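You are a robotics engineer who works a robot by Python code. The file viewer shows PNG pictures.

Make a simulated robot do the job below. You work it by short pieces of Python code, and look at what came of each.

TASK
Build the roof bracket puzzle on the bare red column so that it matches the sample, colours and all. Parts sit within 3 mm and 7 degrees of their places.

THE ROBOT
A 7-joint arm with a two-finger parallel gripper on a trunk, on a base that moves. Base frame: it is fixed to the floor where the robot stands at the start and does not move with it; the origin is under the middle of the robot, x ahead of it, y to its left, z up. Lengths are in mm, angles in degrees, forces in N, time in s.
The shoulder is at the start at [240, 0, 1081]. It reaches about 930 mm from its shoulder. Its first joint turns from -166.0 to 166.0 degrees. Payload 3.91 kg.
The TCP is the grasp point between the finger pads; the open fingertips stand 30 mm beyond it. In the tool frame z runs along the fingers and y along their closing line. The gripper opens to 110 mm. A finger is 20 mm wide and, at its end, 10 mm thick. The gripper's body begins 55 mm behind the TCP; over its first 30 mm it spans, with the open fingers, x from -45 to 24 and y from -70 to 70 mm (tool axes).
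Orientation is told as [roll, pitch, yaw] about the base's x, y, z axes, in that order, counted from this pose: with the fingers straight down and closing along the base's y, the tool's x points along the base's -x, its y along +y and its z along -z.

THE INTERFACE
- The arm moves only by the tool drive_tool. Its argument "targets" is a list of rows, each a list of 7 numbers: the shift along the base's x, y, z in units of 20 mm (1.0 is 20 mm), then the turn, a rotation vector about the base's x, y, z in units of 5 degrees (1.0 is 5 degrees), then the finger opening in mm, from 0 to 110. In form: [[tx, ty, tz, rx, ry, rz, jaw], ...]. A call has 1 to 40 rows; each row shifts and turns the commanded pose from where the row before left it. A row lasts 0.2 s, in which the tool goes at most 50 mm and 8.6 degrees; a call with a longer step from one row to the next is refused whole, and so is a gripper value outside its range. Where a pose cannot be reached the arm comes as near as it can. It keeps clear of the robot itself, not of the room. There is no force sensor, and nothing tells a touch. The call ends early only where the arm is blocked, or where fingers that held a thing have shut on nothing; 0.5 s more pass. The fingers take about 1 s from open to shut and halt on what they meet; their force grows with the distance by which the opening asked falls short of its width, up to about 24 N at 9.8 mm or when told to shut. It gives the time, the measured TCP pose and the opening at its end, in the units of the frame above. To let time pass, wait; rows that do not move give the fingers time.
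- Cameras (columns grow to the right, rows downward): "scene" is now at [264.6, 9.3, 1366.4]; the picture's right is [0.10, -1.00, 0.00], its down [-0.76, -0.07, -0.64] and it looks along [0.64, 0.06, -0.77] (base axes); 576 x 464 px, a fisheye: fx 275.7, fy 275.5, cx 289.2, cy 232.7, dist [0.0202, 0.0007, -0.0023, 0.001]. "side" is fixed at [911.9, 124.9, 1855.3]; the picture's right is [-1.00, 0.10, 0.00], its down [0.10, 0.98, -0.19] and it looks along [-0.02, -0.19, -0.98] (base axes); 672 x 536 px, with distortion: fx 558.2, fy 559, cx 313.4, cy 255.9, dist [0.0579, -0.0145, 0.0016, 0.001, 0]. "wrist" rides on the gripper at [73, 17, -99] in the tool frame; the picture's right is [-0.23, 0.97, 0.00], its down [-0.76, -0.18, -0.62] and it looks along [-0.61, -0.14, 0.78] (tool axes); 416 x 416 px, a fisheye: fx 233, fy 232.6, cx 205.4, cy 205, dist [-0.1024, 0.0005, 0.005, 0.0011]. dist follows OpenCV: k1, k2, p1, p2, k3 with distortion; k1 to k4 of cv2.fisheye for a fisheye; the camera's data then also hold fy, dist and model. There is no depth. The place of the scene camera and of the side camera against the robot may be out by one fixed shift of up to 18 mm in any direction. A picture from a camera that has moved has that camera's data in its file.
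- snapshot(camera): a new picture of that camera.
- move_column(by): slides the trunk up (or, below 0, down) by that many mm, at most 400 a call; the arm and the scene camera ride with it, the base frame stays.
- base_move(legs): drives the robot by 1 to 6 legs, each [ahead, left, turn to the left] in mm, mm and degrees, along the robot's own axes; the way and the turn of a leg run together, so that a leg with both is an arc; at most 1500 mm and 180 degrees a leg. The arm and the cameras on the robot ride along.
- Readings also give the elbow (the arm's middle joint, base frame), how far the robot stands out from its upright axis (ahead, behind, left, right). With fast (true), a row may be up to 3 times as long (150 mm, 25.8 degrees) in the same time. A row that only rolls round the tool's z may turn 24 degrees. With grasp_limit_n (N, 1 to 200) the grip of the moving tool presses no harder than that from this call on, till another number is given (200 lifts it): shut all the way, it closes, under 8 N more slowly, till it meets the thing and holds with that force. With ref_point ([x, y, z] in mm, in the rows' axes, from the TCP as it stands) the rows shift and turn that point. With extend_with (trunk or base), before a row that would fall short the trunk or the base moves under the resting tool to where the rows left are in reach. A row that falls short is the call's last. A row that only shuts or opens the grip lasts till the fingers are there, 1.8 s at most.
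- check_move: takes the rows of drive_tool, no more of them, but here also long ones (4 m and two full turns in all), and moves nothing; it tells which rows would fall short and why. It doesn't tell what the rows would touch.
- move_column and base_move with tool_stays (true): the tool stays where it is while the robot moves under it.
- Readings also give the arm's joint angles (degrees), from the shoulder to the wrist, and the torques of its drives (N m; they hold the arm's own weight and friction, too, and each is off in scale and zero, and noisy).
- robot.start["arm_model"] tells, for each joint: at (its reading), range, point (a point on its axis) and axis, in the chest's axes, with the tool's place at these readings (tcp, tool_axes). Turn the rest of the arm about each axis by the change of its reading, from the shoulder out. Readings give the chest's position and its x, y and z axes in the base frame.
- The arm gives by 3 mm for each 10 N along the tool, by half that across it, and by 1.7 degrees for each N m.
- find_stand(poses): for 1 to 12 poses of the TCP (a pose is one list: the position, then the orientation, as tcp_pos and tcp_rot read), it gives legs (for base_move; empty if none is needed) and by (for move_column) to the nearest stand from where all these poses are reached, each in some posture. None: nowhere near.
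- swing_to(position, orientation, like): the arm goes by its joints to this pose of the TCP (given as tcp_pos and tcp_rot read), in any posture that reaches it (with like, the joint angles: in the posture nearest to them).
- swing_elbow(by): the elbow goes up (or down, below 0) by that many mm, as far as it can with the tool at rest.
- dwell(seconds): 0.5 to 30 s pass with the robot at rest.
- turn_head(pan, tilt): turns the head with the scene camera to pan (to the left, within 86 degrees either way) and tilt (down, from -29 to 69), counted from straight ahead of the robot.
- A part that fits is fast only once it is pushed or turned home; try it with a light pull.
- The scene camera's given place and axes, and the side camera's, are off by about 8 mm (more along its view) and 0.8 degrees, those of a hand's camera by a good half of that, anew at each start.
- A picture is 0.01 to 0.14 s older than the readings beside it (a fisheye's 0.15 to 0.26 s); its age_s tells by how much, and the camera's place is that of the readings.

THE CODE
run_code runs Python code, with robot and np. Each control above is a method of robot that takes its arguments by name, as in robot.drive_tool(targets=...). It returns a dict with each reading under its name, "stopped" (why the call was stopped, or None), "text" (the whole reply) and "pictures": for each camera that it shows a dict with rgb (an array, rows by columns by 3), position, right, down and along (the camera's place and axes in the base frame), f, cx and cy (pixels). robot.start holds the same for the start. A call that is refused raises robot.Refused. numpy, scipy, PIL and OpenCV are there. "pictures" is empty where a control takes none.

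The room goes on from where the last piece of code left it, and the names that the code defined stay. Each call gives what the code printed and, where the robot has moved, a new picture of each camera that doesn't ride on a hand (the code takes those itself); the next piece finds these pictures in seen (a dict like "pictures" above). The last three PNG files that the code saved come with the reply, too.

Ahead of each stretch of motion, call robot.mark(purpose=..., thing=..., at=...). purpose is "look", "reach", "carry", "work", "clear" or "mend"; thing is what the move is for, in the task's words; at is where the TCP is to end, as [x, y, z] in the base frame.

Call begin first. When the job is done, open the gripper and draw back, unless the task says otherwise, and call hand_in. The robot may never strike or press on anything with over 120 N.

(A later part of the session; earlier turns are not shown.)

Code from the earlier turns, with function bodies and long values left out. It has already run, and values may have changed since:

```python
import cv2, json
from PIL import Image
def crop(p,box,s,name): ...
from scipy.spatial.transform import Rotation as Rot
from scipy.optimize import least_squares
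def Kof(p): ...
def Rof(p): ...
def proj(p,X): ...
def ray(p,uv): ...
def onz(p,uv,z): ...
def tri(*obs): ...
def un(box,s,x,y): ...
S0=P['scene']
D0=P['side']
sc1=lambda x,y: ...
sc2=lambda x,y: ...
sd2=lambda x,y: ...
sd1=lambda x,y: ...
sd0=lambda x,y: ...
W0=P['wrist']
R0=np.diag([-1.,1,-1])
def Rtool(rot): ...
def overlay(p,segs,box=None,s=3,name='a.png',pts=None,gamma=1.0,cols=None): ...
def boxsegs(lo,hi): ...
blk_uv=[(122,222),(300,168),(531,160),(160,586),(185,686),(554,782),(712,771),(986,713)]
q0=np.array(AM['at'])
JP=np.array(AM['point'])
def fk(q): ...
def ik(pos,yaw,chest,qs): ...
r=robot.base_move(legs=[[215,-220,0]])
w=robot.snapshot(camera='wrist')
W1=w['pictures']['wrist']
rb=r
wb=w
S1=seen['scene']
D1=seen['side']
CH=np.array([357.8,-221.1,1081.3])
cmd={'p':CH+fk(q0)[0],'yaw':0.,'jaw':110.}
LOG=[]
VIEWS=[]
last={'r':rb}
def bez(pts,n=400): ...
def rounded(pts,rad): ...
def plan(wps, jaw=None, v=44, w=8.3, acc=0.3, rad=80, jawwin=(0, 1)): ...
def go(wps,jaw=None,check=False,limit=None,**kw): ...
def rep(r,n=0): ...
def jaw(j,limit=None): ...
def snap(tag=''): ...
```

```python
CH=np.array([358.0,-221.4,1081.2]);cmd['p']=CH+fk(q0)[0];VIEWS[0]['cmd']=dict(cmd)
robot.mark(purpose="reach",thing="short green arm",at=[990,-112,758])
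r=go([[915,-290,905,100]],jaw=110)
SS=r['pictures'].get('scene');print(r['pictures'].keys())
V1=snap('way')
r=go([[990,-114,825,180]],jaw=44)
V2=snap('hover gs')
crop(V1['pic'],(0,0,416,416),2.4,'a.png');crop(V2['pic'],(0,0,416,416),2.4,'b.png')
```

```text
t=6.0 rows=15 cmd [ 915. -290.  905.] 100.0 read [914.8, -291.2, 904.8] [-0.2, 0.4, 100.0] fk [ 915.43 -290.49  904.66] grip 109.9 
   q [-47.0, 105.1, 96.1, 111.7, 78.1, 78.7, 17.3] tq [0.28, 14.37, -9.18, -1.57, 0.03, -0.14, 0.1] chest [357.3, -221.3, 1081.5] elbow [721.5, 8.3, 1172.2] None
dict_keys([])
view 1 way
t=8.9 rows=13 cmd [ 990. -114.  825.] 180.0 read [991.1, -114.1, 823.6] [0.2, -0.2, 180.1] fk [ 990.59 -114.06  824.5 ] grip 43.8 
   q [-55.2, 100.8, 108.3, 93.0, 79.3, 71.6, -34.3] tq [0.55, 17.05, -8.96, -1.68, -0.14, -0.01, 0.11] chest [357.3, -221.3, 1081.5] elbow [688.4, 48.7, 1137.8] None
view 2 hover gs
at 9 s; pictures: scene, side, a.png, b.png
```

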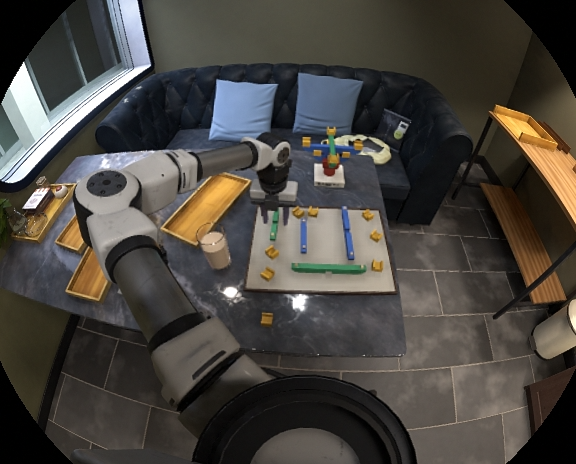

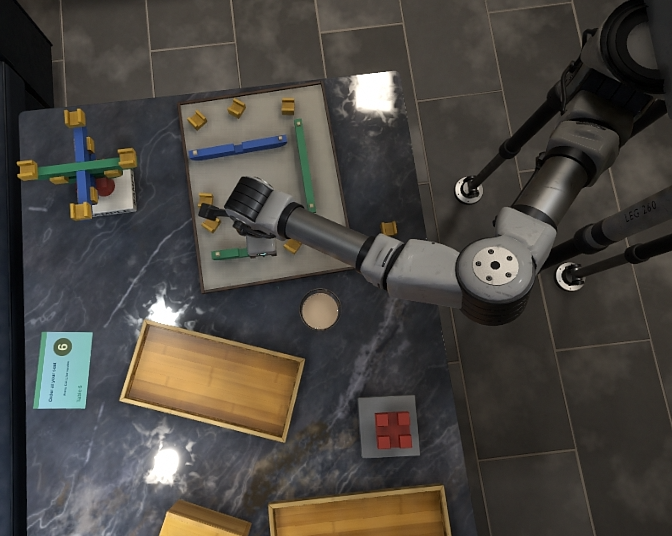

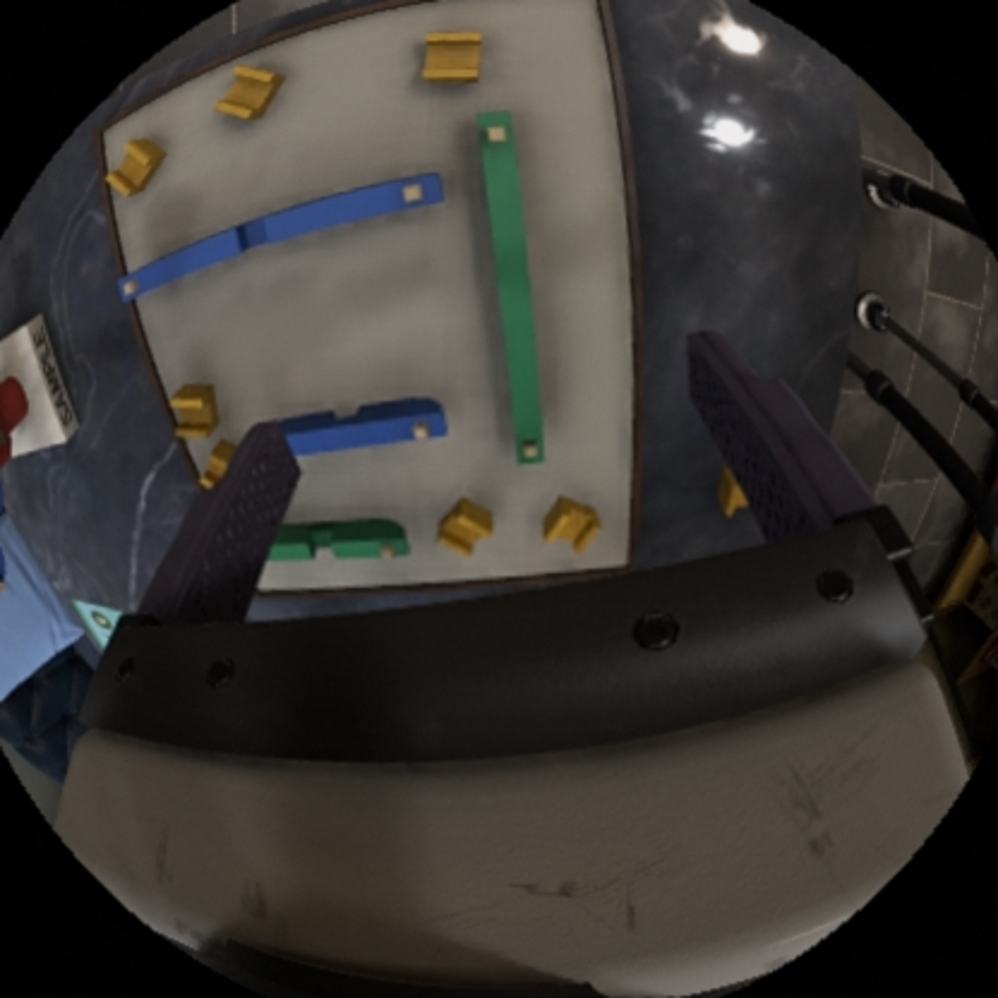

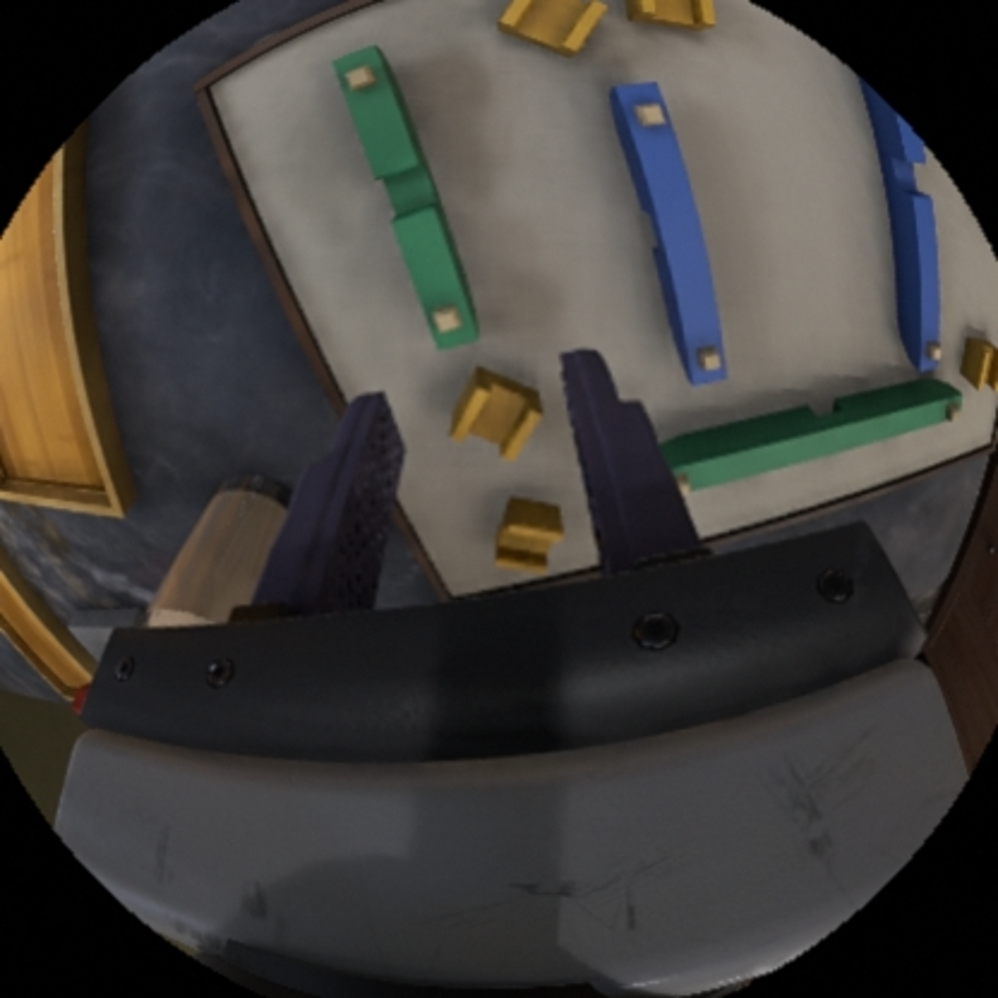

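```python
S2=seen['scene']
crop(S2,(295,120,370,195),12,'a.png')
overlay(V2['pic'],[],(125,5,255,205),6,'b.png',gamma=.7);overlay(V2['pic'],[],(225,20,416,220),6,'c.png',gamma=.7)
for V in VIEWS:
    p,R,_=fk(V['r']['joint angles']);print(R.T@(V['pic']['position']-p-CH),Rot.from_matrix(Rof(V['pic'])@R@(Rof(W0)@R0).T).as_rotvec(degrees=True), Rot.from_matrix(R@R0.T).as_euler('xyz',degrees=True),V['r']['tcp_rot'])
```

```text
[ 74.17  16.69 -98.26] [ 0.03  0.06 -0.04] [0.02 0.03 0.05] [0.0, 0.0, 0.0]
[ 72.99  18.66 -98.43] [-0.07  0.07 -0.07] [-0.18  0.21 99.96] [-0.2, 0.4, 100.0]
[ 72.55  17.28 -98.18] [ 0.06  0.03 -0.09] [   0.16   -0.26 -179.95] [0.2, -0.2, 180.1]
at 9 s; pictures: a.png, b.png, c.png
```

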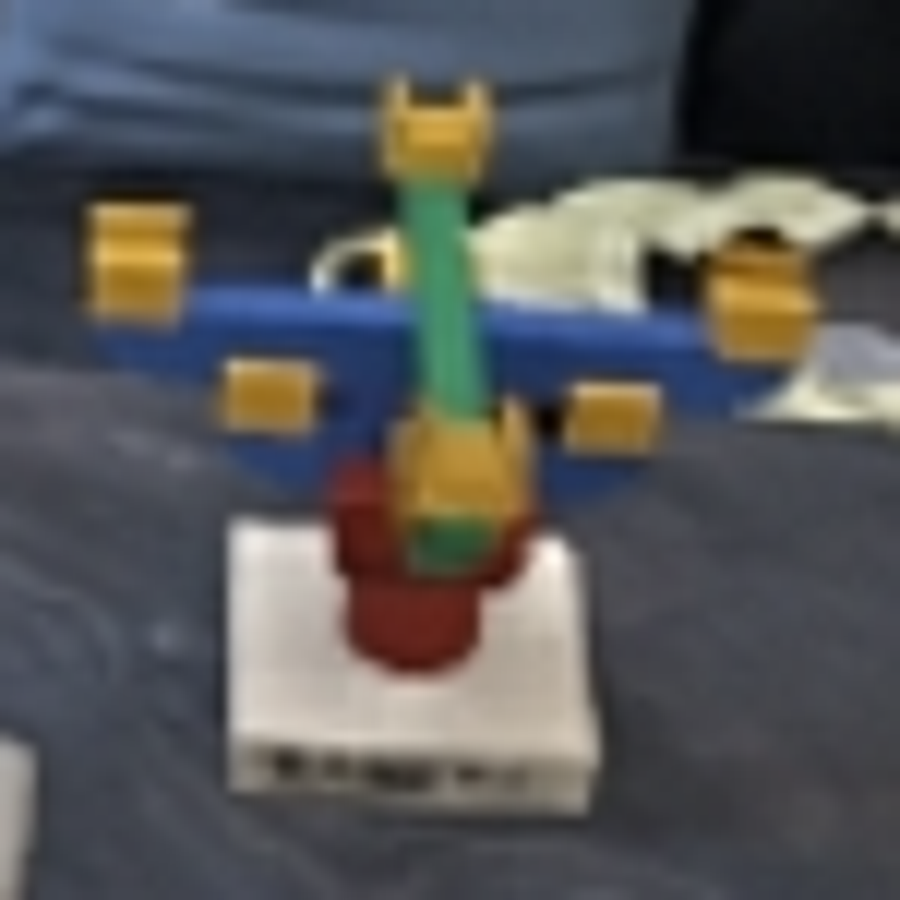

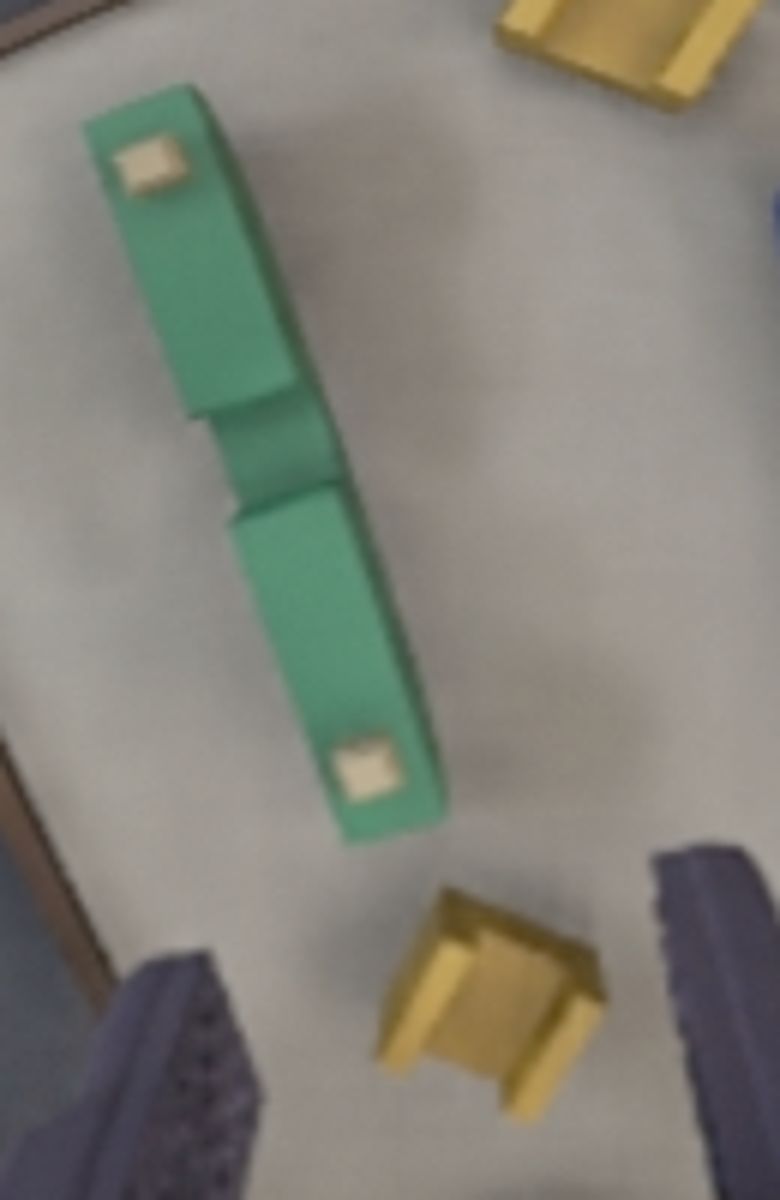

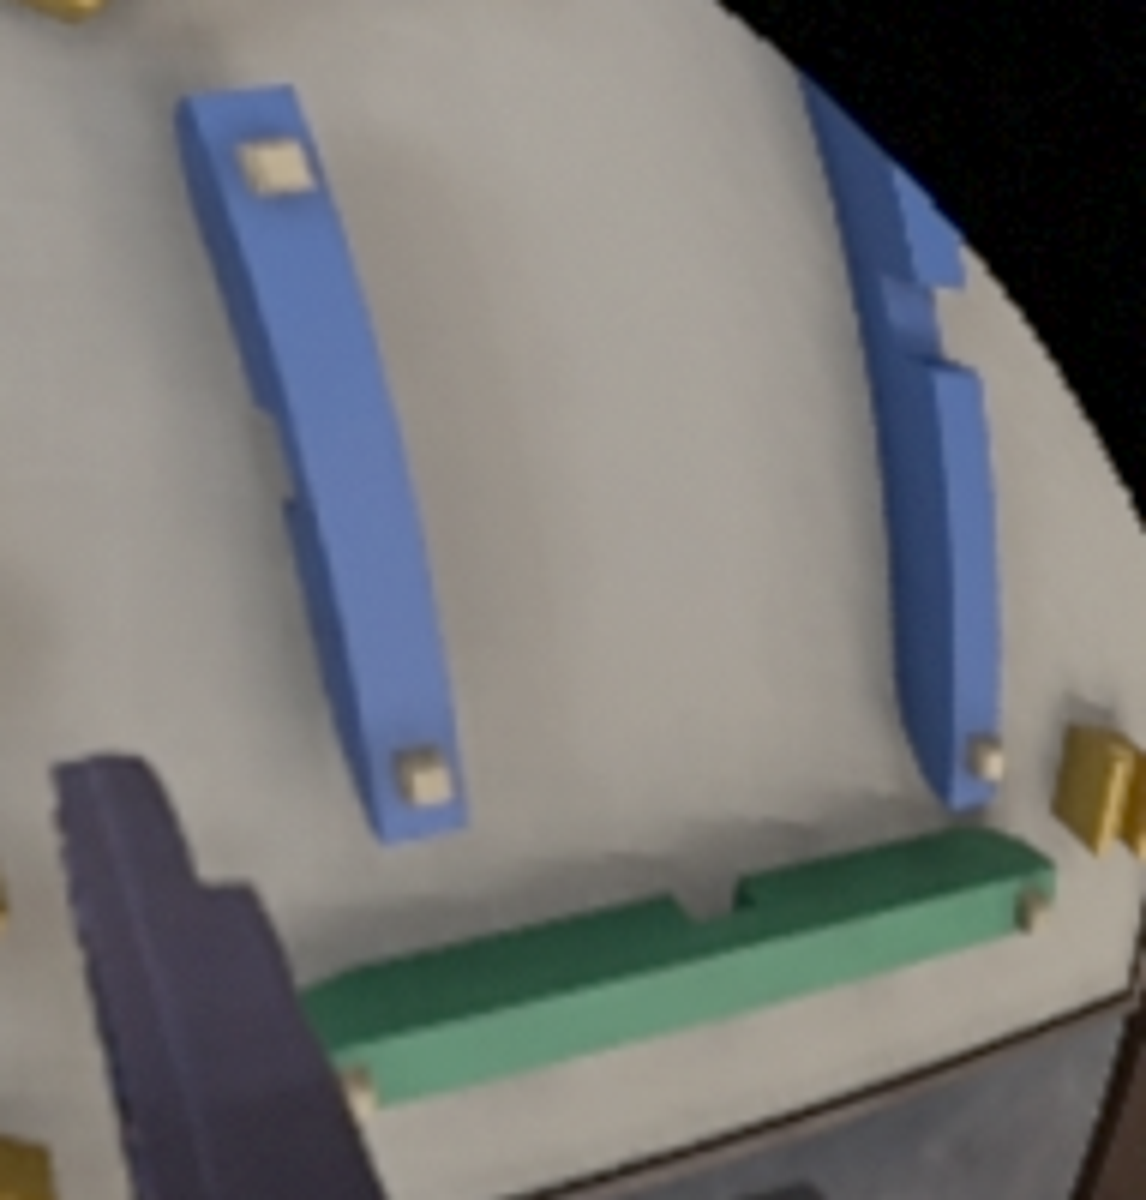

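```python
from scipy.ndimage import map_coordinates, gaussian_filter
RC0=Rof(W0)@R0  # rows: camera axes in tool frame
PR={'cam':np.zeros(6),'intr':np.zeros(3)}
PRI={'cam':(np.zeros(6),np.array([4,4,4,.5,.5,.5])),'intr':(np.zeros(3),np.array([.5,.5,.5]))}
def rv(v): return cv2.Rodrigues(np.radians(np.array(v,float)))[0]
def toolpose(V):
    if 'p0' not in V:
        p,R,_=fk(V['r']['joint angles']);Rr=Rtool(V['r']['tcp_rot'])
        R=Rot.from_matrix([R,Rr]).mean().as_matrix()
        dz=V['r']['chest position'][2]-1081.5
        pf=p+CH+[0,0,dz if abs(dz)>2.5 else 0];pc=V['pic']['position']-R@np.array([73.1,17.2,-98.7])
        V['p0']=.7*pf+.15*np.array(V['r']['tcp_pos'])+.15*pc;V['R0']=R
        k='v%d'%V['i'];PR[k]=np.zeros(6);PRI[k]=(np.zeros(6),np.array([.4,.4,.4,.06,.06,.06]))
    d=PR['v%d'%V['i']];return V['p0']+d[:3],rv(d[3:])@V['R0']
def camof(V):
    p,R=toolpose(V);c=PR['cam'];Rc=rv(c[3:])@RC0@R.T;q=dict(V['pic']);i=PR['intr']
    q.update(position=p+R@(np.array([73,17,-99.])+c[:3]),right=Rc[0],down=Rc[1],along=Rc[2],f=q['f']+i[0],fy=q['fy']+i[0],cx=q['cx']+i[1],cy=q['cy']+i[2]);return q
for V in VIEWS: toolpose(V)
def solve(keys,fun,**kw):
    sz=[len(PR[k]) for k in keys];off=np.r_[0,np.cumsum(sz)]
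    def f(x):
        for k,a,b in zip(keys,off,off[1:]): PR[k]=x[a:b].copy()
        return np.concatenate([fun()]+[(PR[k]-PRI[k][0])/PRI[k][1] for k in keys if k in PRI])
    r=least_squares(f,np.concatenate([PR[k] for k in keys]),**kw);f(r.x)
    sd=np.sqrt(np.diag(np.linalg.pinv(r.jac.T@r.jac)));return {k:sd[a:b] for k,a,b in zip(keys,off,off[1:])}
f24=lambda x,y:un((0,0),2.4,x,y);u2b=lambda x,y:un((125,5),6,x,y);u2c=lambda x,y:un((225,20),6,x,y)
obs={'gsn':[(0,f24(916,437)),(1,f24(389,553)),(2,u2b(367,772))],'bsn':[(1,f24(421,432)),(2,u2c(428,784))],'bln':[(1,f24(413,193)),(2,u2c(991,763))],
'glr':[(1,f24(496,133)),(2,u2c(1037,917))],'gll':[(0,f24(887,375)),(1,f24(530,452)),(2,u2c(358,1103))],
'tnl':[(0,f24(950,294)),(1,f24(635,574)),(2,f24(448,604))],'tnr':[(0,f24(613,339))],'bsc1':[(1,f24(447,435)),(2,u2c(384,843))],'b5':[(0,f24(916,396)),(1,f24(466,528)),(2,u2b(496,1010))]}
obs.pop('tnr')
for k,o in obs.items(): PR['pt'+k]=tri(*[(camof(VIEWS[i]),uv) for i,uv in o])[0]
FING=[((10,-55,30),un((40,160),8,603,120)),((-10,-55,30),un((40,160),8,683,297)),((10,55,30),un((270,125),8,127,110)),((10,-22,30),u2b(210,950)),((-10,-22,30),u2b(264,1098)),((10,22,30),u2b(653,855))]
def fingres():
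    V=VIEWS[0];p,R=toolpose(V);return (proj(camof(V),[p+R@np.array(X) for X,uv in FING])-[uv for X,uv in FING]).ravel()
def ptres():
    C=[camof(V) for V in VIEWS[:3]]
    return np.concatenate([proj(C[i],PR['pt'+k])[0]-uv for k,o in obs.items() for i,uv in o])
keys=['cam','v0','v1','v2']+['pt'+k for k in obs]
for wf in (0,1):
    sd=solve(keys,lambda:np.r_[ptres()/.5,fingres()/.7*wf]);print(PR['cam'],sd['cam']);print(ptres());print(fingres())
    for k in keys[1:]:print(k,PR[k])
```

```text
[-0.15 -0.13  0.07  0.22 -0.25 -0.19] [2.41 1.71 4.   0.31 0.29 0.21]
[ 0.76  0.84  1.04 -0.12  0.06 -0.43  0.44  0.31  0.2  -0.34 -0.51 -0.29 -0.54  0.52 -0.41 -0.29 -0.53  0.48 -0.38 -0.04  0.01  0.2   0.02  0.    0.49 -0.36
 -0.89 -1.03 -0.23  0.78  0.14  0.11  0.06 -0.11 -0.24 -0.27  0.2   0.57  0.18 -0.27]
[7.62 1.15 8.46 1.63 0.51 3.5  7.48 1.32 7.55 1.56 2.16 2.78]
v0 [-0.    0.04  0.11  0.03 -0.01  0.01]
v1 [ 0.06 -0.04 -0.09 -0.02 -0.02  0.04]
v2 [-0.05 -0.   -0.02  0.01  0.02 -0.05]
ptgsn [995.94 -99.11 731.09]
ptbsn [ 960.65 -197.27  734.26]
ptbln [ 951.35 -337.23  734.52]
ptglr [ 909.88 -366.38  735.42]
ptgll [ 899.27 -181.78  736.83]
pttnl [817.9  -47.36 710.65]
ptbsc1 [ 947.06 -190.69  728.07]
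ptb5 [ 943.15 -106.79  717.88]
[-7.08  1.65  5.53 -0.42 -0.19  0.05] [0.6  0.41 0.62 0.21 0.12 0.13]
[ 1.14  0.82  1.05 -0.21  0.09 -0.47  0.25  0.17  0.11 -0.19 -0.56 -0.31 -0.58  0.55 -0.49 -0.34 -0.62  0.57 -0.03 -0.06 -0.2  -0.14 -0.07  0.17  0.16 -0.36
 -0.94 -0.98 -0.29  0.87 -0.05 -0.04 -0.02  0.04 -0.01 -0.27  0.18  0.47  0.18 -0.27]
[-0.52 -0.38  0.91  1.29  0.18 -0.04  0.5  -0.96  1.28  0.82 -1.25 -0.47]
v0 [-0.04  0.15  0.18  0.05 -0.02  0.02]
v1 [ 0.39 -0.38 -0.27 -0.06 -0.04  0.03]
v2 [-0.35  0.24  0.1   0.02  0.03 -0.07]
ptgsn [ 991.81 -101.19  727.8 ]
ptbsn [ 957.74 -197.43  731.77]
ptbln [ 949.04 -334.46  731.78]
ptglr [ 908.15 -363.43  731.8 ]
ptgll [ 897.47 -182.42  733.52]
pttnl [817.22 -50.75 706.58]
ptbsc1 [ 944.43 -191.04  725.47]
ptb5 [ 940.16 -108.9   714.62]
at 9 s; pictures: none, as the robot has not moved
```

```python
PR['arm']=np.array([16,22,128,208,17.,11]);PRI['arm']=(PR['arm'].copy(),np.ones(6)*5)   # W,H,Ls,Ll,notch w,notch depth
PR['peg']=np.array([52,92,7,6.]);PRI['peg']=(PR['peg'].copy(),np.ones(4)*3)  # off s, off l, top size, height
PR['blk']=np.array([24,28,20,17,12.]);PRI['blk']=(PR['blk'].copy(),np.ones(5)*4) # L (along channel), W, H, channel w, floor h
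def hs_box(lo,hi):
    return np.r_[np.eye(3),-np.eye(3)],np.r_[hi,-np.array(lo,float)]
def rect(x0,x1,y0,y1,z): return [((x0,y0,z),(x1,y0,z)),((x0,y1,z),(x1,y1,z)),((x0,y0,z),(x0,y1,z)),((x1,y0,z),(x1,y1,z))]
def m_arm(long,up):
    W,H,Ls,Ll,nw,nd=PR['arm'];L=(Ll if long else Ls)/2;w=W/2;n=nw/2;po=PR['peg'][int(long)];ps=PR['peg'][2]/2;ph=PR['peg'][3]
    E=[];S=[];c=24
    if up:
        E+=rect(n,L,-w,w,H)+rect(-L,-n,-w,w,H)
        for y in(-w,w): E+=[((-n,y,H-nd),(n,y,H-nd)),((-n,y,H-nd),(-n,y,H)),((n,y,H-nd),(n,y,H)),((-L+c,y,0),(L-c,y,0))]
        S.append(hs_box((-n-1,-w,0),(n+1,w,H-nd)))
    else:
        E+=rect(-L,L,-w,w,H)
        for y in(-w,w): E+=[((-n,y,nd),(n,y,nd)),((-n,y,nd),(-n,y,0)),((n,y,nd),(n,y,0)),((-L+c,y,0),(-n,y,0)),((n,y,0),(L-c,y,0))]
        S.append(hs_box((-n-1,-w,nd),(n+1,w,H)))
    for s in(-1,1):
        E+=rect(s*po-ps,s*po+ps,-ps,ps,H+ph)
        A,b=hs_box((min(s*n,s*L),-w,0),(max(s*n,s*L),w,H));S.append((A,b))
        S.append(hs_box((s*po-ps,-ps,H-1),(s*po+ps,ps,H+ph)))
    return np.array(E,float),S
def m_blk():
    L,W,H,cw,fh=PR['blk'];l=L/2;w=W/2;c=cw/2
    E=rect(-l,l,c,w,H)+rect(-l,l,-w,-c,H)+rect(-l,l,-w,w,0)+[((x,-c,fh),(x,c,fh)) for x in(-l,l)]+[((x,y,0),(x,y,H)) for x in(-l,l) for y in(-w,w)]
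    return np.array(E,float),[hs_box((-l,-w,0),(l,w,fh)),hs_box((-l,c,0),(l,w,H)),hs_box((-l,-w,0),(l,-c,H))]
MOD={'gs':lambda:m_arm(0,1),'bs':lambda:m_arm(0,0),'bl':lambda:m_arm(1,1),'gl':lambda:m_arm(1,0),'b':m_blk}
OBJ={}  # name -> dict(kind, frame, views)
PR['tray']=np.array([704.]);
def addobj(name,kind,pose,frame='w',zref=None,sig=(20,20,20,.02,.02,20),views=None):
    OBJ[name]=dict(kind=kind,frame=frame,zref=zref,views=set(views or []));PR[name]=np.array(pose,float);PRI[name]=(PR[name].copy(),np.array(sig,float))
def eul(a):
    r,p,y=np.radians(a);cr,sr,cp,sp,cy,sy=np.cos(r),np.sin(r),np.cos(p),np.sin(p),np.cos(y),np.sin(y)
    return np.array([[cy*cp,cy*sp*sr-sy*cr,cy*sp*cr+sy*sr],[sy*cp,sy*sp*sr+cy*cr,sy*sp*cr-cy*sr],[-sp,cp*sr,cp*cr]])
def objpose(name,V=None):
    o=OBJ[name];x=PR[name];p=x[:3].copy();R=eul(x[3:])
    if o['zref']: p[2]+=PR[o['zref']][0]
    if o['frame']=='t':   # held: pose in the upright hand frame (tool frame turned to z up; camera at -x)
        tp,tR=toolpose(V);H=tR@R0;return tp+H@p,H@R
    return p,R
def solids(V):
    out=[]
    for n,o in OBJ.items():
        if V['i'] in o['views']:
            p,R=objpose(n,V)
            for A,b in MOD[o['kind']]()[1]: out.append((A@R.T,b-.15+A@R.T@p))
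    p,R=toolpose(V);g=V['r']['grip_width']/2
    held=any(o['frame']=='t' and V['i'] in o['views'] for o in OBJ.values());gi=g+1.5 if held else g-1.5
    for lo,hi in [((-13,gi,-60),(13,g+13,33)),((-13,gi,-60),(13,g+20,8)),((-13,-g-13,-60),(13,-gi,33)),((-13,-g-20,-60),(13,-gi,8))]:
        A,b=hs_box(lo,hi);out.append((A@R.T,b+A@R.T@p))
    return out
def visible(X,c,SOL):
    D=c-X;vis=np.ones(len(X),bool)
    for A,b in SOL:
        num=b-X@A.T;den=D@A.T;den=np.where(np.abs(den)<1e-9,1e-9,den);t=num/den
        t0=np.maximum(np.where(den<0,t,-1).max(1),0);t1=np.minimum(np.where(den>0,t,2).min(1),1);vis&=~(t0<t1)
    return vis
def inimg(q):
    return (np.hypot(q[:,0]-207.5,q[:,1]-207.5)<217)&(q.min(1)>4)&(q.max(1)<411)&(q[:,1]<np.interp(q[:,0],[0,45,110,190,280,360,416],[262,258,256,245,230,212,212]))
def measure(V,names=None,rng=3,step=1.5,sep=2.0,thr=3.0):
    C=camof(V);SOL=solids(V);items=[]
    if 'img' not in V: V['img']=gaussian_filter(V['pic']['rgb'].astype(float),(.5,.5,0))
    for n,o in OBJ.items():
        if V['i'] not in o['views']: continue
        E=MOD[o['kind']]()[0];p,R=objpose(n,V);Ew=E@R.T+p
        for j,(a,b) in enumerate(Ew):
            q=proj(C,[a,b]);l=np.linalg.norm(q[1]-q[0])
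            if l<3.5 or l>900: continue
            t=np.linspace(1.5/l,1-1.5/l,max(1,int((l-3)/step)+1));X=a+t[:,None]*(b-a);q=proj(C,X);d=proj(C,X+(b-a)*1e-3)-q;d/=np.linalg.norm(d,axis=1,keepdims=True)
            ok=inimg(q)
            if ok.any(): ok&=visible(X,C['position'],SOL)
            if ok.any(): items.append((n,j,t[ok],q[ok],np.c_[-d[:,1],d[:,0]][ok]))
    M={}
    if not items: return M
    allq=np.vstack([i[3] for i in items]);ids=np.concatenate([[k]*len(i[2]) for k,i in enumerate(items)])
    s=np.arange(-rng-.5,rng+.51,.25)
    for k,(n,j,t,q,nr) in enumerate(items):
        if names is not None and n not in names: continue
        oq=allq[ids!=k];dm=np.linalg.norm(q[:,None]-oq[None],axis=2).min(1) if len(oq) else np.ones(len(q))*99
        pts=q[:,None]+s[None,:,None]*nr[:,None];tg=np.c_[nr[:,1],-nr[:,0]][:,None]
        prof=sum(np.stack([map_coordinates(V['img'][...,c],[(pts+tg*u)[...,1],(pts+tg*u)[...,0]],order=1,mode='nearest') for c in range(3)],-1) for u in(-.7,0,.7))/3
        dg=prof[:,4:]-prof[:,:-4];lum=dg.mean(2,keepdims=True);g=np.sqrt((lum[...,0]**2)+3*((dg-lum)**2).sum(2));ss=s[2:-2]
        for i in range(len(q)):
            if dm[i]<sep: continue
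            gi=g[i];pk=np.where((gi[1:-1]>=gi[:-2])&(gi[1:-1]>gi[2:])&(gi[1:-1]>thr)&(np.abs(ss[1:-1])<max(dm[i]*.6,rng*.6)))[0]+1
            if not len(pk): continue
            m=pk[np.argmax(gi[pk]*np.exp(-.5*(ss[pk]/rng)**2))];lo,hi=max(m-4,0),min(m+5,len(gi));wv=np.maximum(gi[lo:hi]-.7*gi[m],0);o_=(wv*ss[lo:hi]).sum()/wv.sum()
            M.setdefault(n,[]).append([j,t[i],*(q[i]+o_*nr[i]),*nr[i],min(1,gi[m]/15)])
    return {n:np.array(v) for n,v in M.items()}
def edgeres(MS,raw=False):
    out=[];cache={}
    for i,M in MS.items():
        V=VIEWS[i];C=camof(V)
        for n,m in M.items():
            k=OBJ[n]['kind']
            if k not in cache: cache[k]=MOD[k]()[0]
            E=cache[k][m[:,0].astype(int)];p,R=objpose(n,V);X=(E[:,0]+m[:,1:2]*(E[:,1]-E[:,0]))@R.T+p
            e=((proj(C,X)-m[:,2:4])*m[:,4:6]).sum(1)
            out.append(e if raw else np.sign(e)*np.sqrt(np.log1p((e/.5)**2))*.5*m[:,6]/.6)
    return np.concatenate(out) if out else np.zeros(0)
def fit(vs,keys,names=None,rngs=(4,3,2),extra=None,quiet=False):
    for rg in rngs:
        MS={i:measure(VIEWS[i],names,rg) for i in vs}
        sd=solve(keys,(lambda:edgeres(MS)) if extra is None else (lambda:np.r_[edgeres(MS),extra()]),max_nfev=12,x_scale='jac')
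    e=edgeres(MS,True);print('n',len(e),'med|e|',np.median(np.abs(e)).round(3),'rms',e.std().round(3))
    if not quiet:
        for k in keys: print(' ',k,PR[k],'+-',sd[k])
    for i in vs: VIEWS[i]['M']=MS[i]
    return sd
def show(V,box=None,s=None,name='a.png',gamma=.7,pts=False,names=None):
    C=camof(V);SOL=solids(V);Q=[]
    for n,o in OBJ.items():
        if V['i'] in o['views'] and (names is None or n in names):
            p,R=objpose(n,V)
            for a,b in MOD[o['kind']]()[0]@R.T+p:
                X=np.linspace(a,b,int(np.linalg.norm(b-a)/.8)+2);q=proj(C,X);Q.append(q[visible(X,C['position'],SOL)&inimg(q)])
    Q=np.vstack(Q)
    if box is None: box=(*np.maximum(Q.min(0)-15,0),*np.minimum(Q.max(0)+15,416))
    box=tuple(int(b) for b in box)
    if s is None: s=min(10,int(1100/max(box[2]-box[0],box[3]-box[1])))
    im=overlay(V['pic'],[],box,s,None,gamma=gamma)
    for q in (Q-box[:2]+.5)*s-.5: cv2.circle(im,(int(round(q[0])),int(round(q[1]))),1 if s>4 else 0,(255,0,255),-1)
    if pts:
        for m in V.get('M',{}).values():
            for q in (m[:,2:4]-box[:2]+.5)*s-.5: cv2.circle(im,(int(round(q[0])),int(round(q[1]))),1,(0,255,255),-1)
    Image.fromarray(im).save(name)
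PR['cam']=np.array([-4,2,2,0,0,0.]);sd=solve([k for k in keys if k!='cam'],lambda:ptres()/.5)
# map side-camera estimates to wrist frame through the pegs
src=np.array([onz(D0,sd2(*uv),751)[:2] for uv in[(436,798),(501,588),(497,304),(579,240),(637,609)]]);dst=np.array([PR['pt'+k][:2] for k in['gsn','bsn','bln','glr','gll']])
Aff=cv2.estimateAffinePartial2D(src,dst,method=cv2.LMEDS)[0];print(Aff,np.c_[src,np.ones(5)]@Aff.T-dst)
sw=lambda uv,z:Aff@np.r_[onz(D0,uv,z)[:2],1]
PR['tray'][0]=PR['ptbsn'][2]-28
for n,a,b in [('gs',(436,798),(214,827)),('bs',(501,588),(283,626)),('bl',(497,304),(113,371)),('gl',(579,240),(637,609))]:
    a=sw(sd2(*a),751);b=sw(sd2(*b),751);d=b-a;print(n,np.linalg.norm(d))
    addobj(n,n,[*(a+b)/2,0,0,0,np.degrees(np.arctan2(d[1],d[0]))],zref='tray',sig=(20,20,.02,.02,.02,20),views=[0,1,2])
ears=[((120,183),(163,225)),((291,130),(340,165)),((503,130),(560,130)),((131,558),(193,561)),((177,649),(227,684)),((553,745),(597,780)),((703,735),(678,783)),((956,685),(962,742))]
for i,(uv,(a,b)) in enumerate(zip(blk_uv,ears)):
    d=sw(sd2(*b),742)-sw(sd2(*a),742)
    addobj('b%d'%i,'b',[*sw(sd2(*uv),739),0,0,0,np.degrees(np.arctan2(d[1],d[0]))%180],zref='tray',sig=(20,20,.02 if i<7 else 5,.02,.02,20),views=[0,1,2]);print(PR['b%d'%i])
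show(V1,name='a.png');show(V2,name='b.png')
```

```text
[[ 1.01 -0.02  0.6 ]
 [ 0.02  1.01 -0.61]] [[ 1.26 -0.56]
 [-0.62  0.07]
 [ 0.34 -0.02]
 [ 0.59  0.37]
 [-1.57  0.15]]
gs 100.89171541214534
bs 101.46907664096629
bl 182.05081167765886
gl 182.4525150485605
[1125.91 -396.38    0.      0.      0.    130.15]
[1039.74 -417.09    0.      0.      0.    138.44]
[ 929.   -412.14    0.      0.      0.    175.26]
[1116.81 -215.03    0.      0.      0.    172.42]
[1107.64 -166.25    0.      0.      0.    139.99]
[ 941.4  -106.88    0.      0.      0.    136.2 ]
[ 868.69 -105.96    0.      0.      0.     58.09]
[ 740.53 -122.64    0.      0.      0.     89.74]
at 9 s; pictures: a.png, b.png
```

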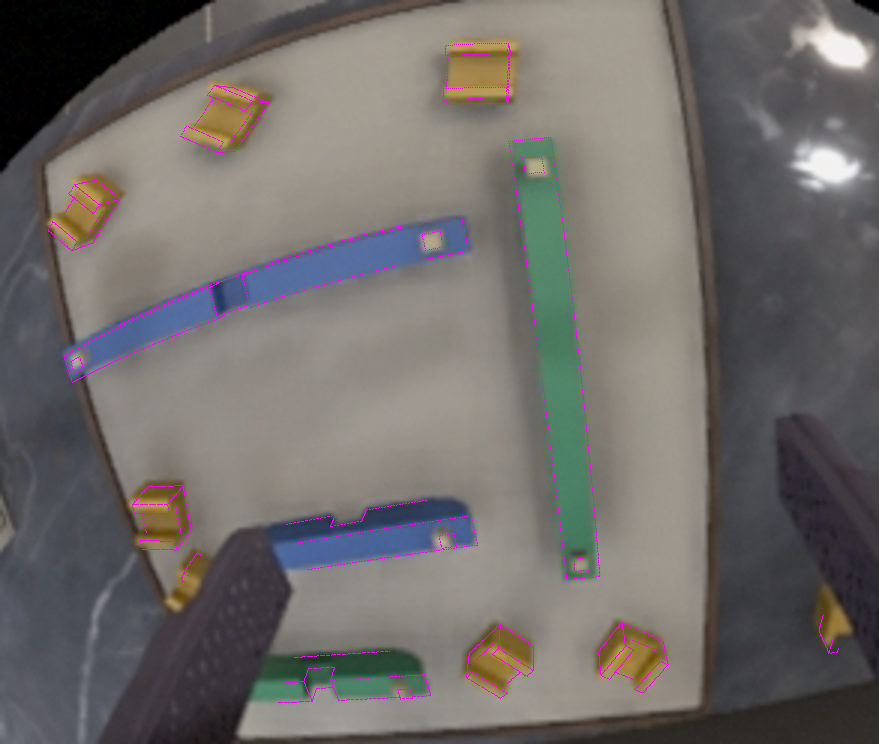

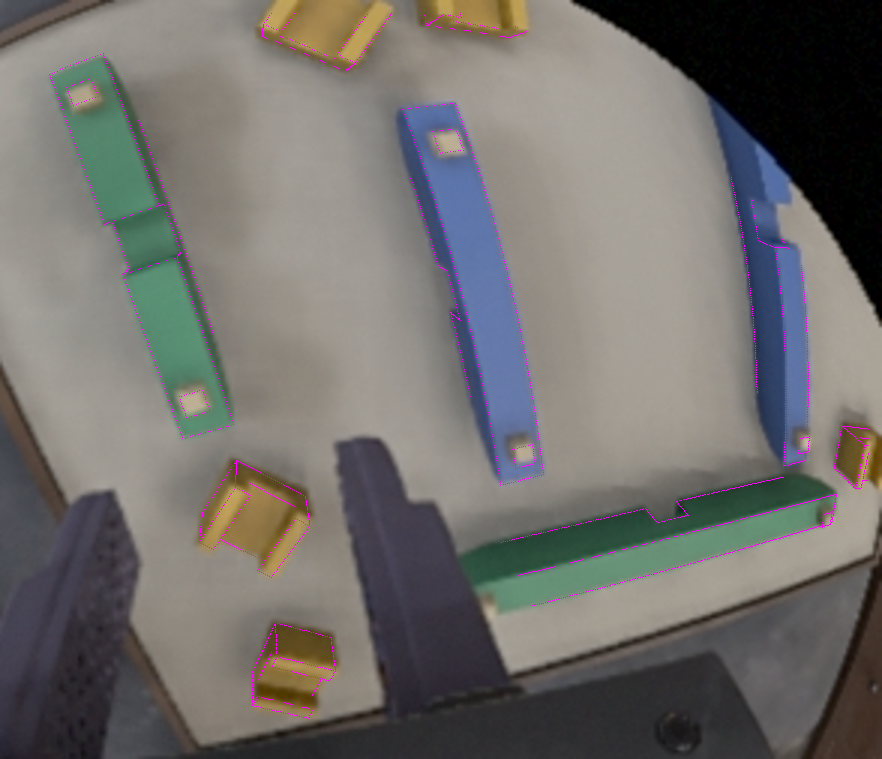

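```python
import time
PR['fing']=np.array([10,0.,30]);PRI['fing']=(PR['fing'].copy(),np.array([1,1.5,.3]))
def fingres():
    V=VIEWS[0];p,R=toolpose(V);h,yo,zt=PR['fing']
    return (proj(camof(V),[p+R@np.array([np.sign(X[0])*h,X[1]+np.sign(X[1])*yo,zt]) for X,uv in FING])-[uv for X,uv in FING]).ravel()
t=time.time()
sd=fit([0,1,2],['cam','intr','fing','v0','v1','v2','arm','peg','blk','tray']+list(OBJ),extra=lambda:fingres()/.5,rngs=(3,2,1.5));print(fingres(),time.time()-t)
show(V2,(125,5,255,205),name='a.png');show(V2,(225,20,416,220),name='b.png');show(VIEWS[0],name='c.png')
```

```text
n 2173 med|e| 0.119 rms 0.244
  cam [-4.57  2.4   2.12 -0.19 -0.24  0.04] +- [0.53 0.32 0.91 0.11 0.13 0.1 ]
  intr [ 0.49  0.28 -0.37] +- [0.32 0.37 0.37]
  fing [ 9.65  1.37 29.99] +- [0.17 0.29 0.3 ]
  v0 [-0.21  0.43  0.21  0.05 -0.02  0.13] +- [0.38 0.39 0.38 0.05 0.06 0.06]
  v1 [ 0.8  -0.62  0.24 -0.   -0.07  0.2 ] +- [0.32 0.34 0.33 0.05 0.06 0.05]
  v2 [-0.58  0.19 -0.46 -0.01 -0.02 -0.33] +- [0.36 0.37 0.32 0.05 0.06 0.05]
  arm [ 16.13  23.29 126.64 207.95  17.52  12.45] +- [0.06 0.14 0.38 0.62 0.27 0.35]
  peg [50.24 91.14  7.64  5.8 ] +- [0.19 0.33 0.18 0.39]
  blk [26.03 29.17 20.53 18.34 10.87] +- [0.2  0.15 0.22 0.15 0.33]
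  tray [705.64] +- [0.88]
  gs [1044.13  -99.74   -0.      0.     -0.      2.79] +- [0.55 0.52 0.02 0.02 0.02 0.15]
  bs [1008.57 -192.9     0.      0.      0.      5.32] +- [0.41 0.43 0.02 0.02 0.02 0.15]
  bl [1039.78 -326.15    0.      0.      0.01    5.41] +- [0.46 0.56 0.02 0.02 0.02 0.16]
  gl [ 902.67 -272.44   -0.     -0.     -0.01   93.58] +- [0.31 0.41 0.02 0.02 0.02 0.13]
  b0 [1124.36 -397.42    0.     -0.      0.    129.27] +- [0.74 0.87 0.02 0.02 0.02 1.62]
  b1 [1038.51 -417.51   -0.      0.      0.    144.08] +- [0.57 0.71 0.02 0.02 0.02 1.35]
  b2 [ 927.8  -412.63   -0.     -0.     -0.    173.77] +- [0.52 0.56 0.02 0.02 0.02 1.24]
  b3 [1116.15 -215.89   -0.      0.      0.    171.83] +- [0.6  0.65 0.02 0.02 0.02 1.12]
  b4 [1106.78 -166.76   -0.     -0.      0.    141.7 ] +- [0.59 0.6  0.02 0.02 0.02 0.67]
  b5 [ 941.15 -107.66    0.     -0.     -0.    140.96] +- [0.47 0.43 0.02 0.02 0.02 0.56]
  b6 [ 868.64 -107.37    0.     -0.      0.     63.1 ] +- [0.49 0.44 0.02 0.02 0.02 0.79]
  b7 [ 740.48 -126.95   -2.68   -0.     -0.     90.11] +- [0.73 1.43 1.65 0.02 0.02 4.82]
[ 0.02 -0.05  0.78  0.12  0.07  0.57 -0.33 -0.18 -0.08 -0.13  0.16 -0.1 ] 12.612732410430908
at 9 s; pictures: a.png, b.png, c.png
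```

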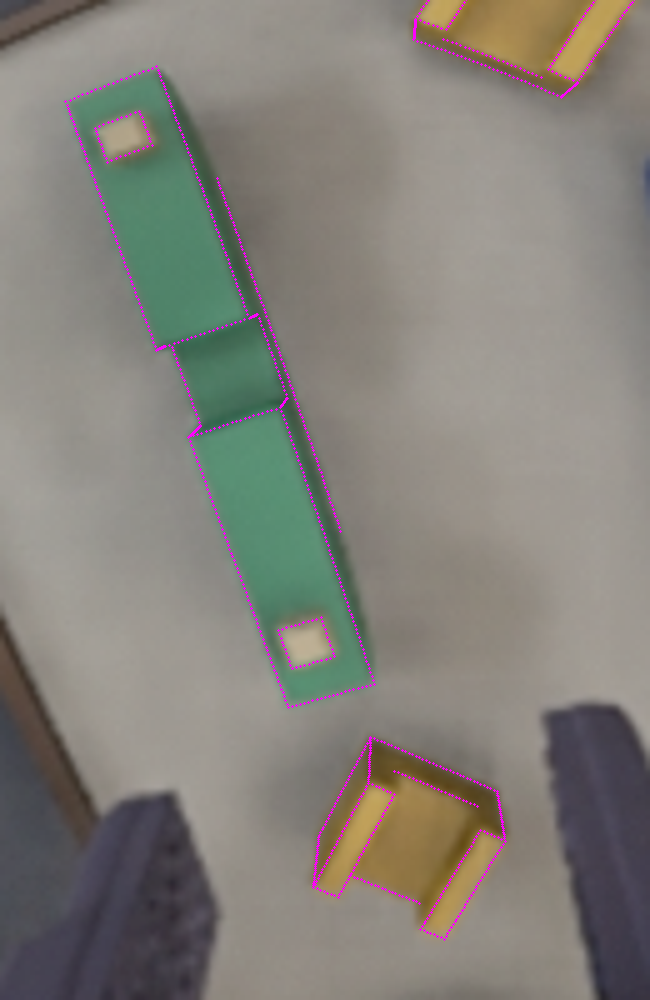

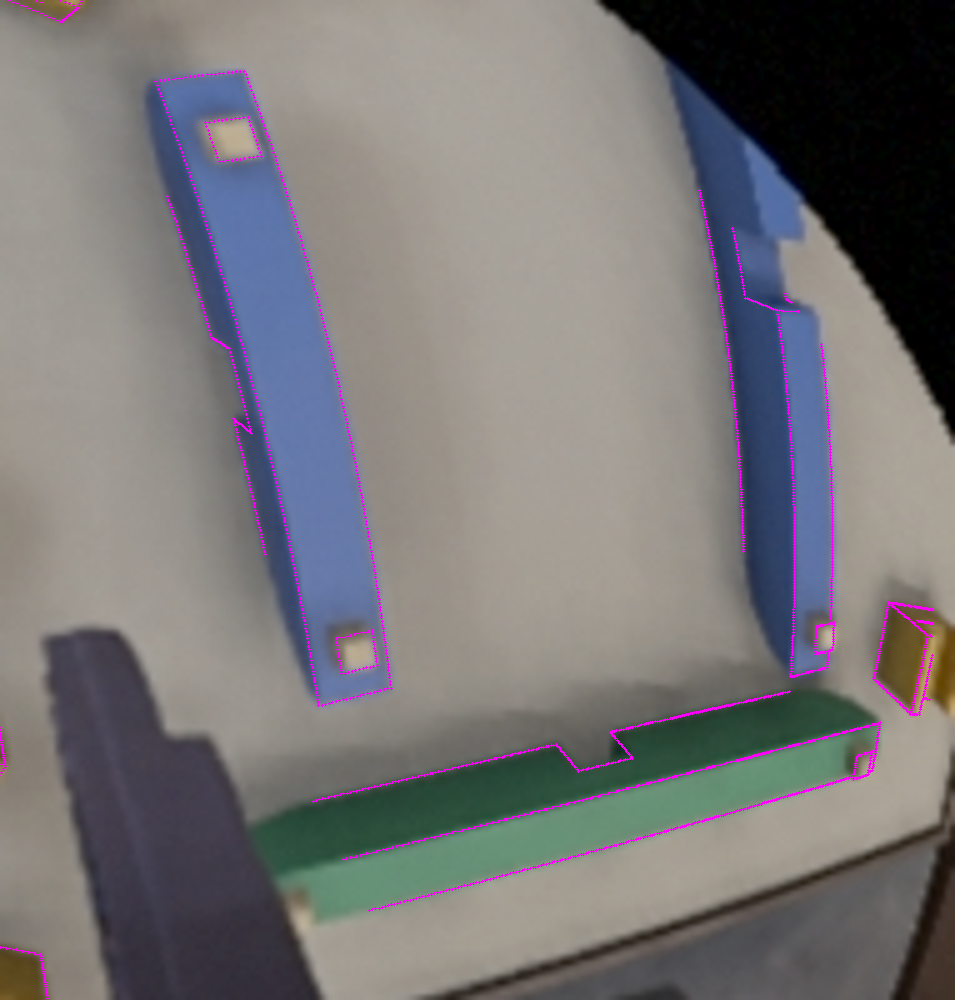

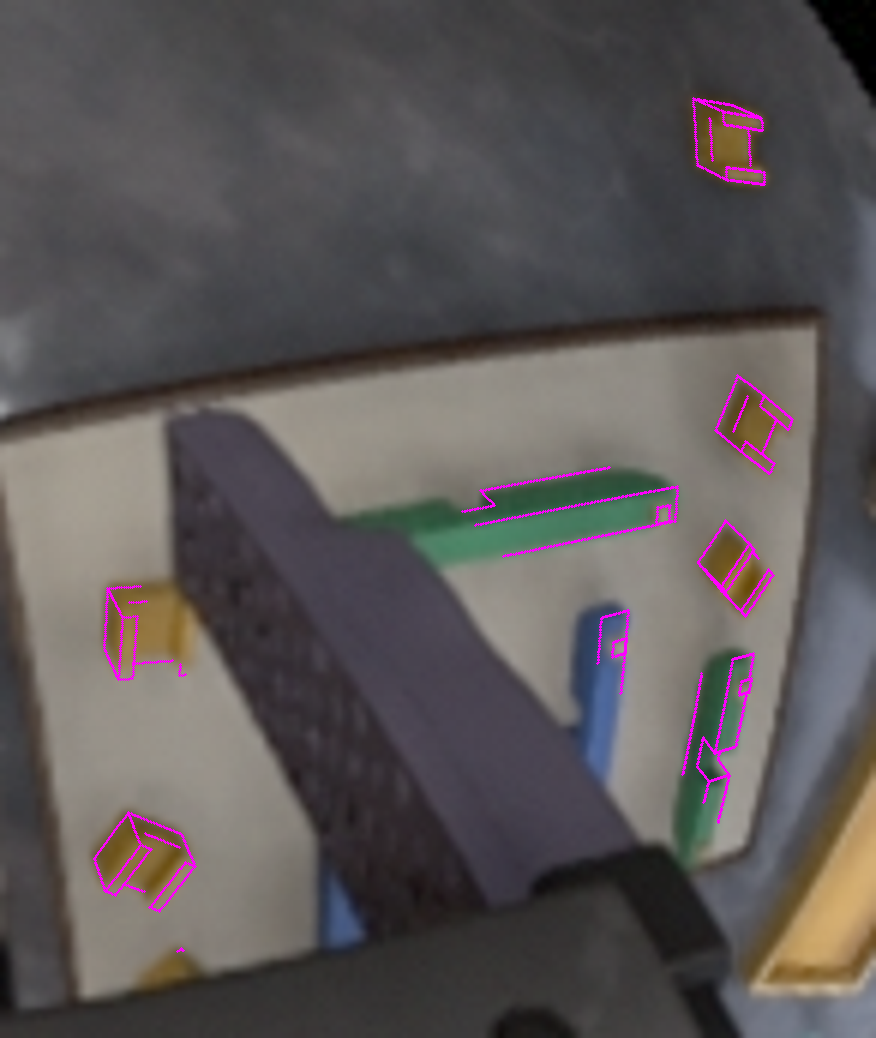

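```python
p2=robot.snapshot(camera='wrist')['pictures']['wrist']
a=cv2.cvtColor(V2['pic']['rgb'],cv2.COLOR_RGB2GRAY);b=cv2.cvtColor(p2['rgb'],cv2.COLOR_RGB2GRAY)
pts=np.float32([u2b(150,163),u2b(367,772),u2c(280,168),u2c(428,784),u2c(991,763)]).reshape(-1,1,2)
print((cv2.calcOpticalFlowPyrLK(a,b,pts,None)[0]-pts).squeeze(),np.abs(a.astype(int)-b).mean(),p2['position'],V2['pic']['position'])
VS=np.array([.6,.6,.6,.2,.2,.25])
for i in range(3):PRI['v%d'%i]=(np.zeros(6),VS)
PR['intr'][:]=0
sd=fit([0,1,2],['cam','fing','v0','v1','v2','arm','peg','blk','tray']+list(OBJ),extra=lambda:fingres()/.5,rngs=(2,1.5));print(fingres())
```

```text
[[-0.01  0.  ]
 [-0.02 -0.  ]
 [ 0.01  0.  ]
 [ 0.01  0.01]
 [ 0.01  0.01]] 0.7526754345414202 [1063.6 -131.   922.4] [1063.6 -131.   922.4]
n 2178 med|e| 0.101 rms 0.217
  cam [-4.99  2.64  2.85 -0.04 -0.04 -0.02] +- [0.57 0.42 0.93 0.13 0.14 0.13]
  fing [ 9.58  1.26 29.98] +- [0.18 0.3  0.3 ]
  v0 [ 0.01  0.28  0.01 -0.06 -0.07  0.49] +- [0.58 0.58 0.58 0.13 0.15 0.14]
  v1 [ 0.23 -0.56  0.22 -0.02  0.1   0.2 ] +- [0.49 0.49 0.46 0.14 0.13 0.15]
  v2 [-0.22  0.29 -0.23  0.12 -0.1  -0.72] +- [0.55 0.55 0.47 0.13 0.14 0.15]
  arm [ 16.15  23.39 127.02 208.44  17.61  12.31] +- [0.06 0.14 0.4  0.62 0.27 0.35]
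  peg [50.41 91.37  7.81  5.46] +- [0.19 0.33 0.18 0.37]
  blk [26.19 29.38 20.26 18.43 10.65] +- [0.19 0.15 0.22 0.15 0.32]
  tray [704.98] +- [1.05]
  gs [1044.52  -99.78   -0.      0.     -0.      2.24] +- [0.69 0.72 0.02 0.02 0.02 0.18]
  bs [1008.08 -192.8     0.      0.     -0.      4.77] +- [0.55 0.57 0.02 0.02 0.02 0.19]
  bl [1038.87 -326.31    0.      0.      0.      5.12] +- [0.66 0.65 0.02 0.02 0.02 0.2 ]
  gl [ 901.66 -271.99    0.     -0.      0.     93.38] +- [0.5  0.54 0.02 0.02 0.02 0.18]
  b0 [1123.27 -398.14   -0.     -0.      0.    129.1 ] +- [0.95 0.91 0.02 0.02 0.02 1.54]
  b1 [1037.36 -417.96   -0.     -0.      0.    144.05] +- [0.85 0.74 0.02 0.02 0.02 1.31]
  b2 [ 926.22 -412.67   -0.      0.     -0.    173.67] +- [0.77 0.63 0.02 0.02 0.02 1.14]
  b3 [1115.73 -216.07   -0.     -0.      0.    170.24] +- [0.71 0.81 0.02 0.02 0.02 1.04]
  b4 [1106.87 -167.66    0.     -0.      0.    141.  ] +- [0.7  0.79 0.02 0.02 0.02 0.68]
  b5 [ 940.95 -106.72   -0.     -0.     -0.    140.51] +- [0.63 0.61 0.02 0.02 0.02 0.58]
  b6 [ 868.12 -105.78    0.     -0.      0.     62.63] +- [0.68 0.65 0.02 0.02 0.02 0.79]
  b7 [ 739.17 -125.68   -4.58    0.     -0.     89.82] +- [0.85 1.58 1.68 0.02 0.02 4.72]
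[-0.06  0.11  0.71  0.13  0.07  0.42 -0.37 -0.14 -0.09 -0.23 -0.04 -0.16]
at 9 s; pictures: none, as the robot has not moved
```

```python
PR['intr']=np.zeros(6);PRI['intr']=(np.zeros(6),np.array([3,3,3,1,.01,.005]))
def camof(V):
    p,R=toolpose(V);c=PR['cam'];Rc=rv(c[3:])@RC0@R.T;q=dict(V['pic']);i=PR['intr']
    q.update(position=p+R@(np.array([73,17,-99.])+c[:3]),right=Rc[0],down=Rc[1],along=Rc[2],f=q['f']+i[0],fy=q['fy']+i[0]+i[3],cx=q['cx']+i[1],cy=q['cy']+i[2],dist=q['dist']+[i[4],i[5],0,0]);return q
np.set_printoptions(precision=3)
sd=fit([0,1,2],['cam','intr','fing','v0','v1','v2','arm','peg','blk','tray']+list(OBJ),extra=lambda:fingres()/.5,rngs=(2,1.5));print(fingres())
np.set_printoptions(precision=2)
```

```text
n 2184 med|e| 0.104 rms 0.215
  cam [-5.136  2.407  2.573 -0.159  0.021 -0.054] +- [0.796 0.436 1.09  0.252 0.21  0.136]
  intr [ 0.256 -0.516 -0.022 -0.469  0.005 -0.002] +- [0.921 0.646 0.886 0.364 0.004 0.003]
  fing [ 9.569  1.228 29.986] +- [0.179 0.305 0.299]
  v0 [ 0.015  0.205  0.07   0.004 -0.123  0.489] +- [0.578 0.582 0.578 0.145 0.15  0.157]
  v1 [ 0.191 -0.401  0.173 -0.021 -0.047  0.135] +- [0.497 0.511 0.487 0.144 0.158 0.153]
  v2 [-0.191  0.204 -0.244  0.02  -0.136 -0.662] +- [0.547 0.553 0.492 0.139 0.145 0.152]
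  arm [ 16.121  23.374 126.707 207.919  17.555  12.336] +- [0.069 0.148 0.483 0.738 0.27  0.363]
  peg [50.289 91.139  7.775  5.477] +- [0.216 0.361 0.174 0.368]
  blk [26.073 29.312 20.295 18.38  10.642] +- [0.206 0.164 0.235 0.158 0.325]
  tray [705.019] +- [1.095]
  gs [1044.584 -100.151   -0.003    0.002   -0.001    2.259] +- [0.71  0.742 0.02  0.02  0.02  0.21 ]
  bs [1008.257 -193.093    0.002   -0.       0.       4.817] +- [0.57  0.594 0.02  0.02  0.02  0.209]
  bl [1038.668 -326.257    0.       0.001    0.001    5.193] +- [0.682 0.737 0.02  0.02  0.02  0.209]
  gl [ 901.894 -272.127    0.001   -0.001   -0.001   93.303] +- [0.544 0.573 0.02  0.02  0.02  0.195]
  b0 [1122.331 -397.537   -0.      -0.       0.     129.007] +- [1.088 1.137 0.02  0.02  0.02  1.558]
  b1 [1036.915 -417.514    0.      -0.       0.     144.085] +- [0.899 0.959 0.02  0.02  0.02  1.287]
  b2 [ 926.156 -412.348   -0.001   -0.      -0.     173.838] +- [0.806 0.814 0.02  0.02  0.02  1.055]
  b3 [1115.593 -216.24    -0.      -0.       0.     170.201] +- [0.781 0.853 0.02  0.02  0.02  1.043]
  b4 [1106.806 -167.865    0.      -0.       0.     141.057] +- [0.773 0.822 0.02  0.02  0.02  0.684]
  b5 [ 941.332 -107.2     -0.      -0.001   -0.     140.549] +- [0.655 0.654 0.02  0.02  0.02  0.584]
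  b6 [ 868.608 -106.318    0.001   -0.       0.      62.632] +- [0.752 0.703 0.02  0.02  0.02  0.796]
  b7 [ 740.189 -125.564   -5.349    0.      -0.      91.13 ] +- [1.012 1.638 1.633 0.02  0.02  4.595]
[-0.141  0.11   0.641  0.123  0.067  0.385 -0.31  -0.133 -0.036 -0.251 -0.046 -0.143]
at 9 s; pictures: none, as the robot has not moved
```

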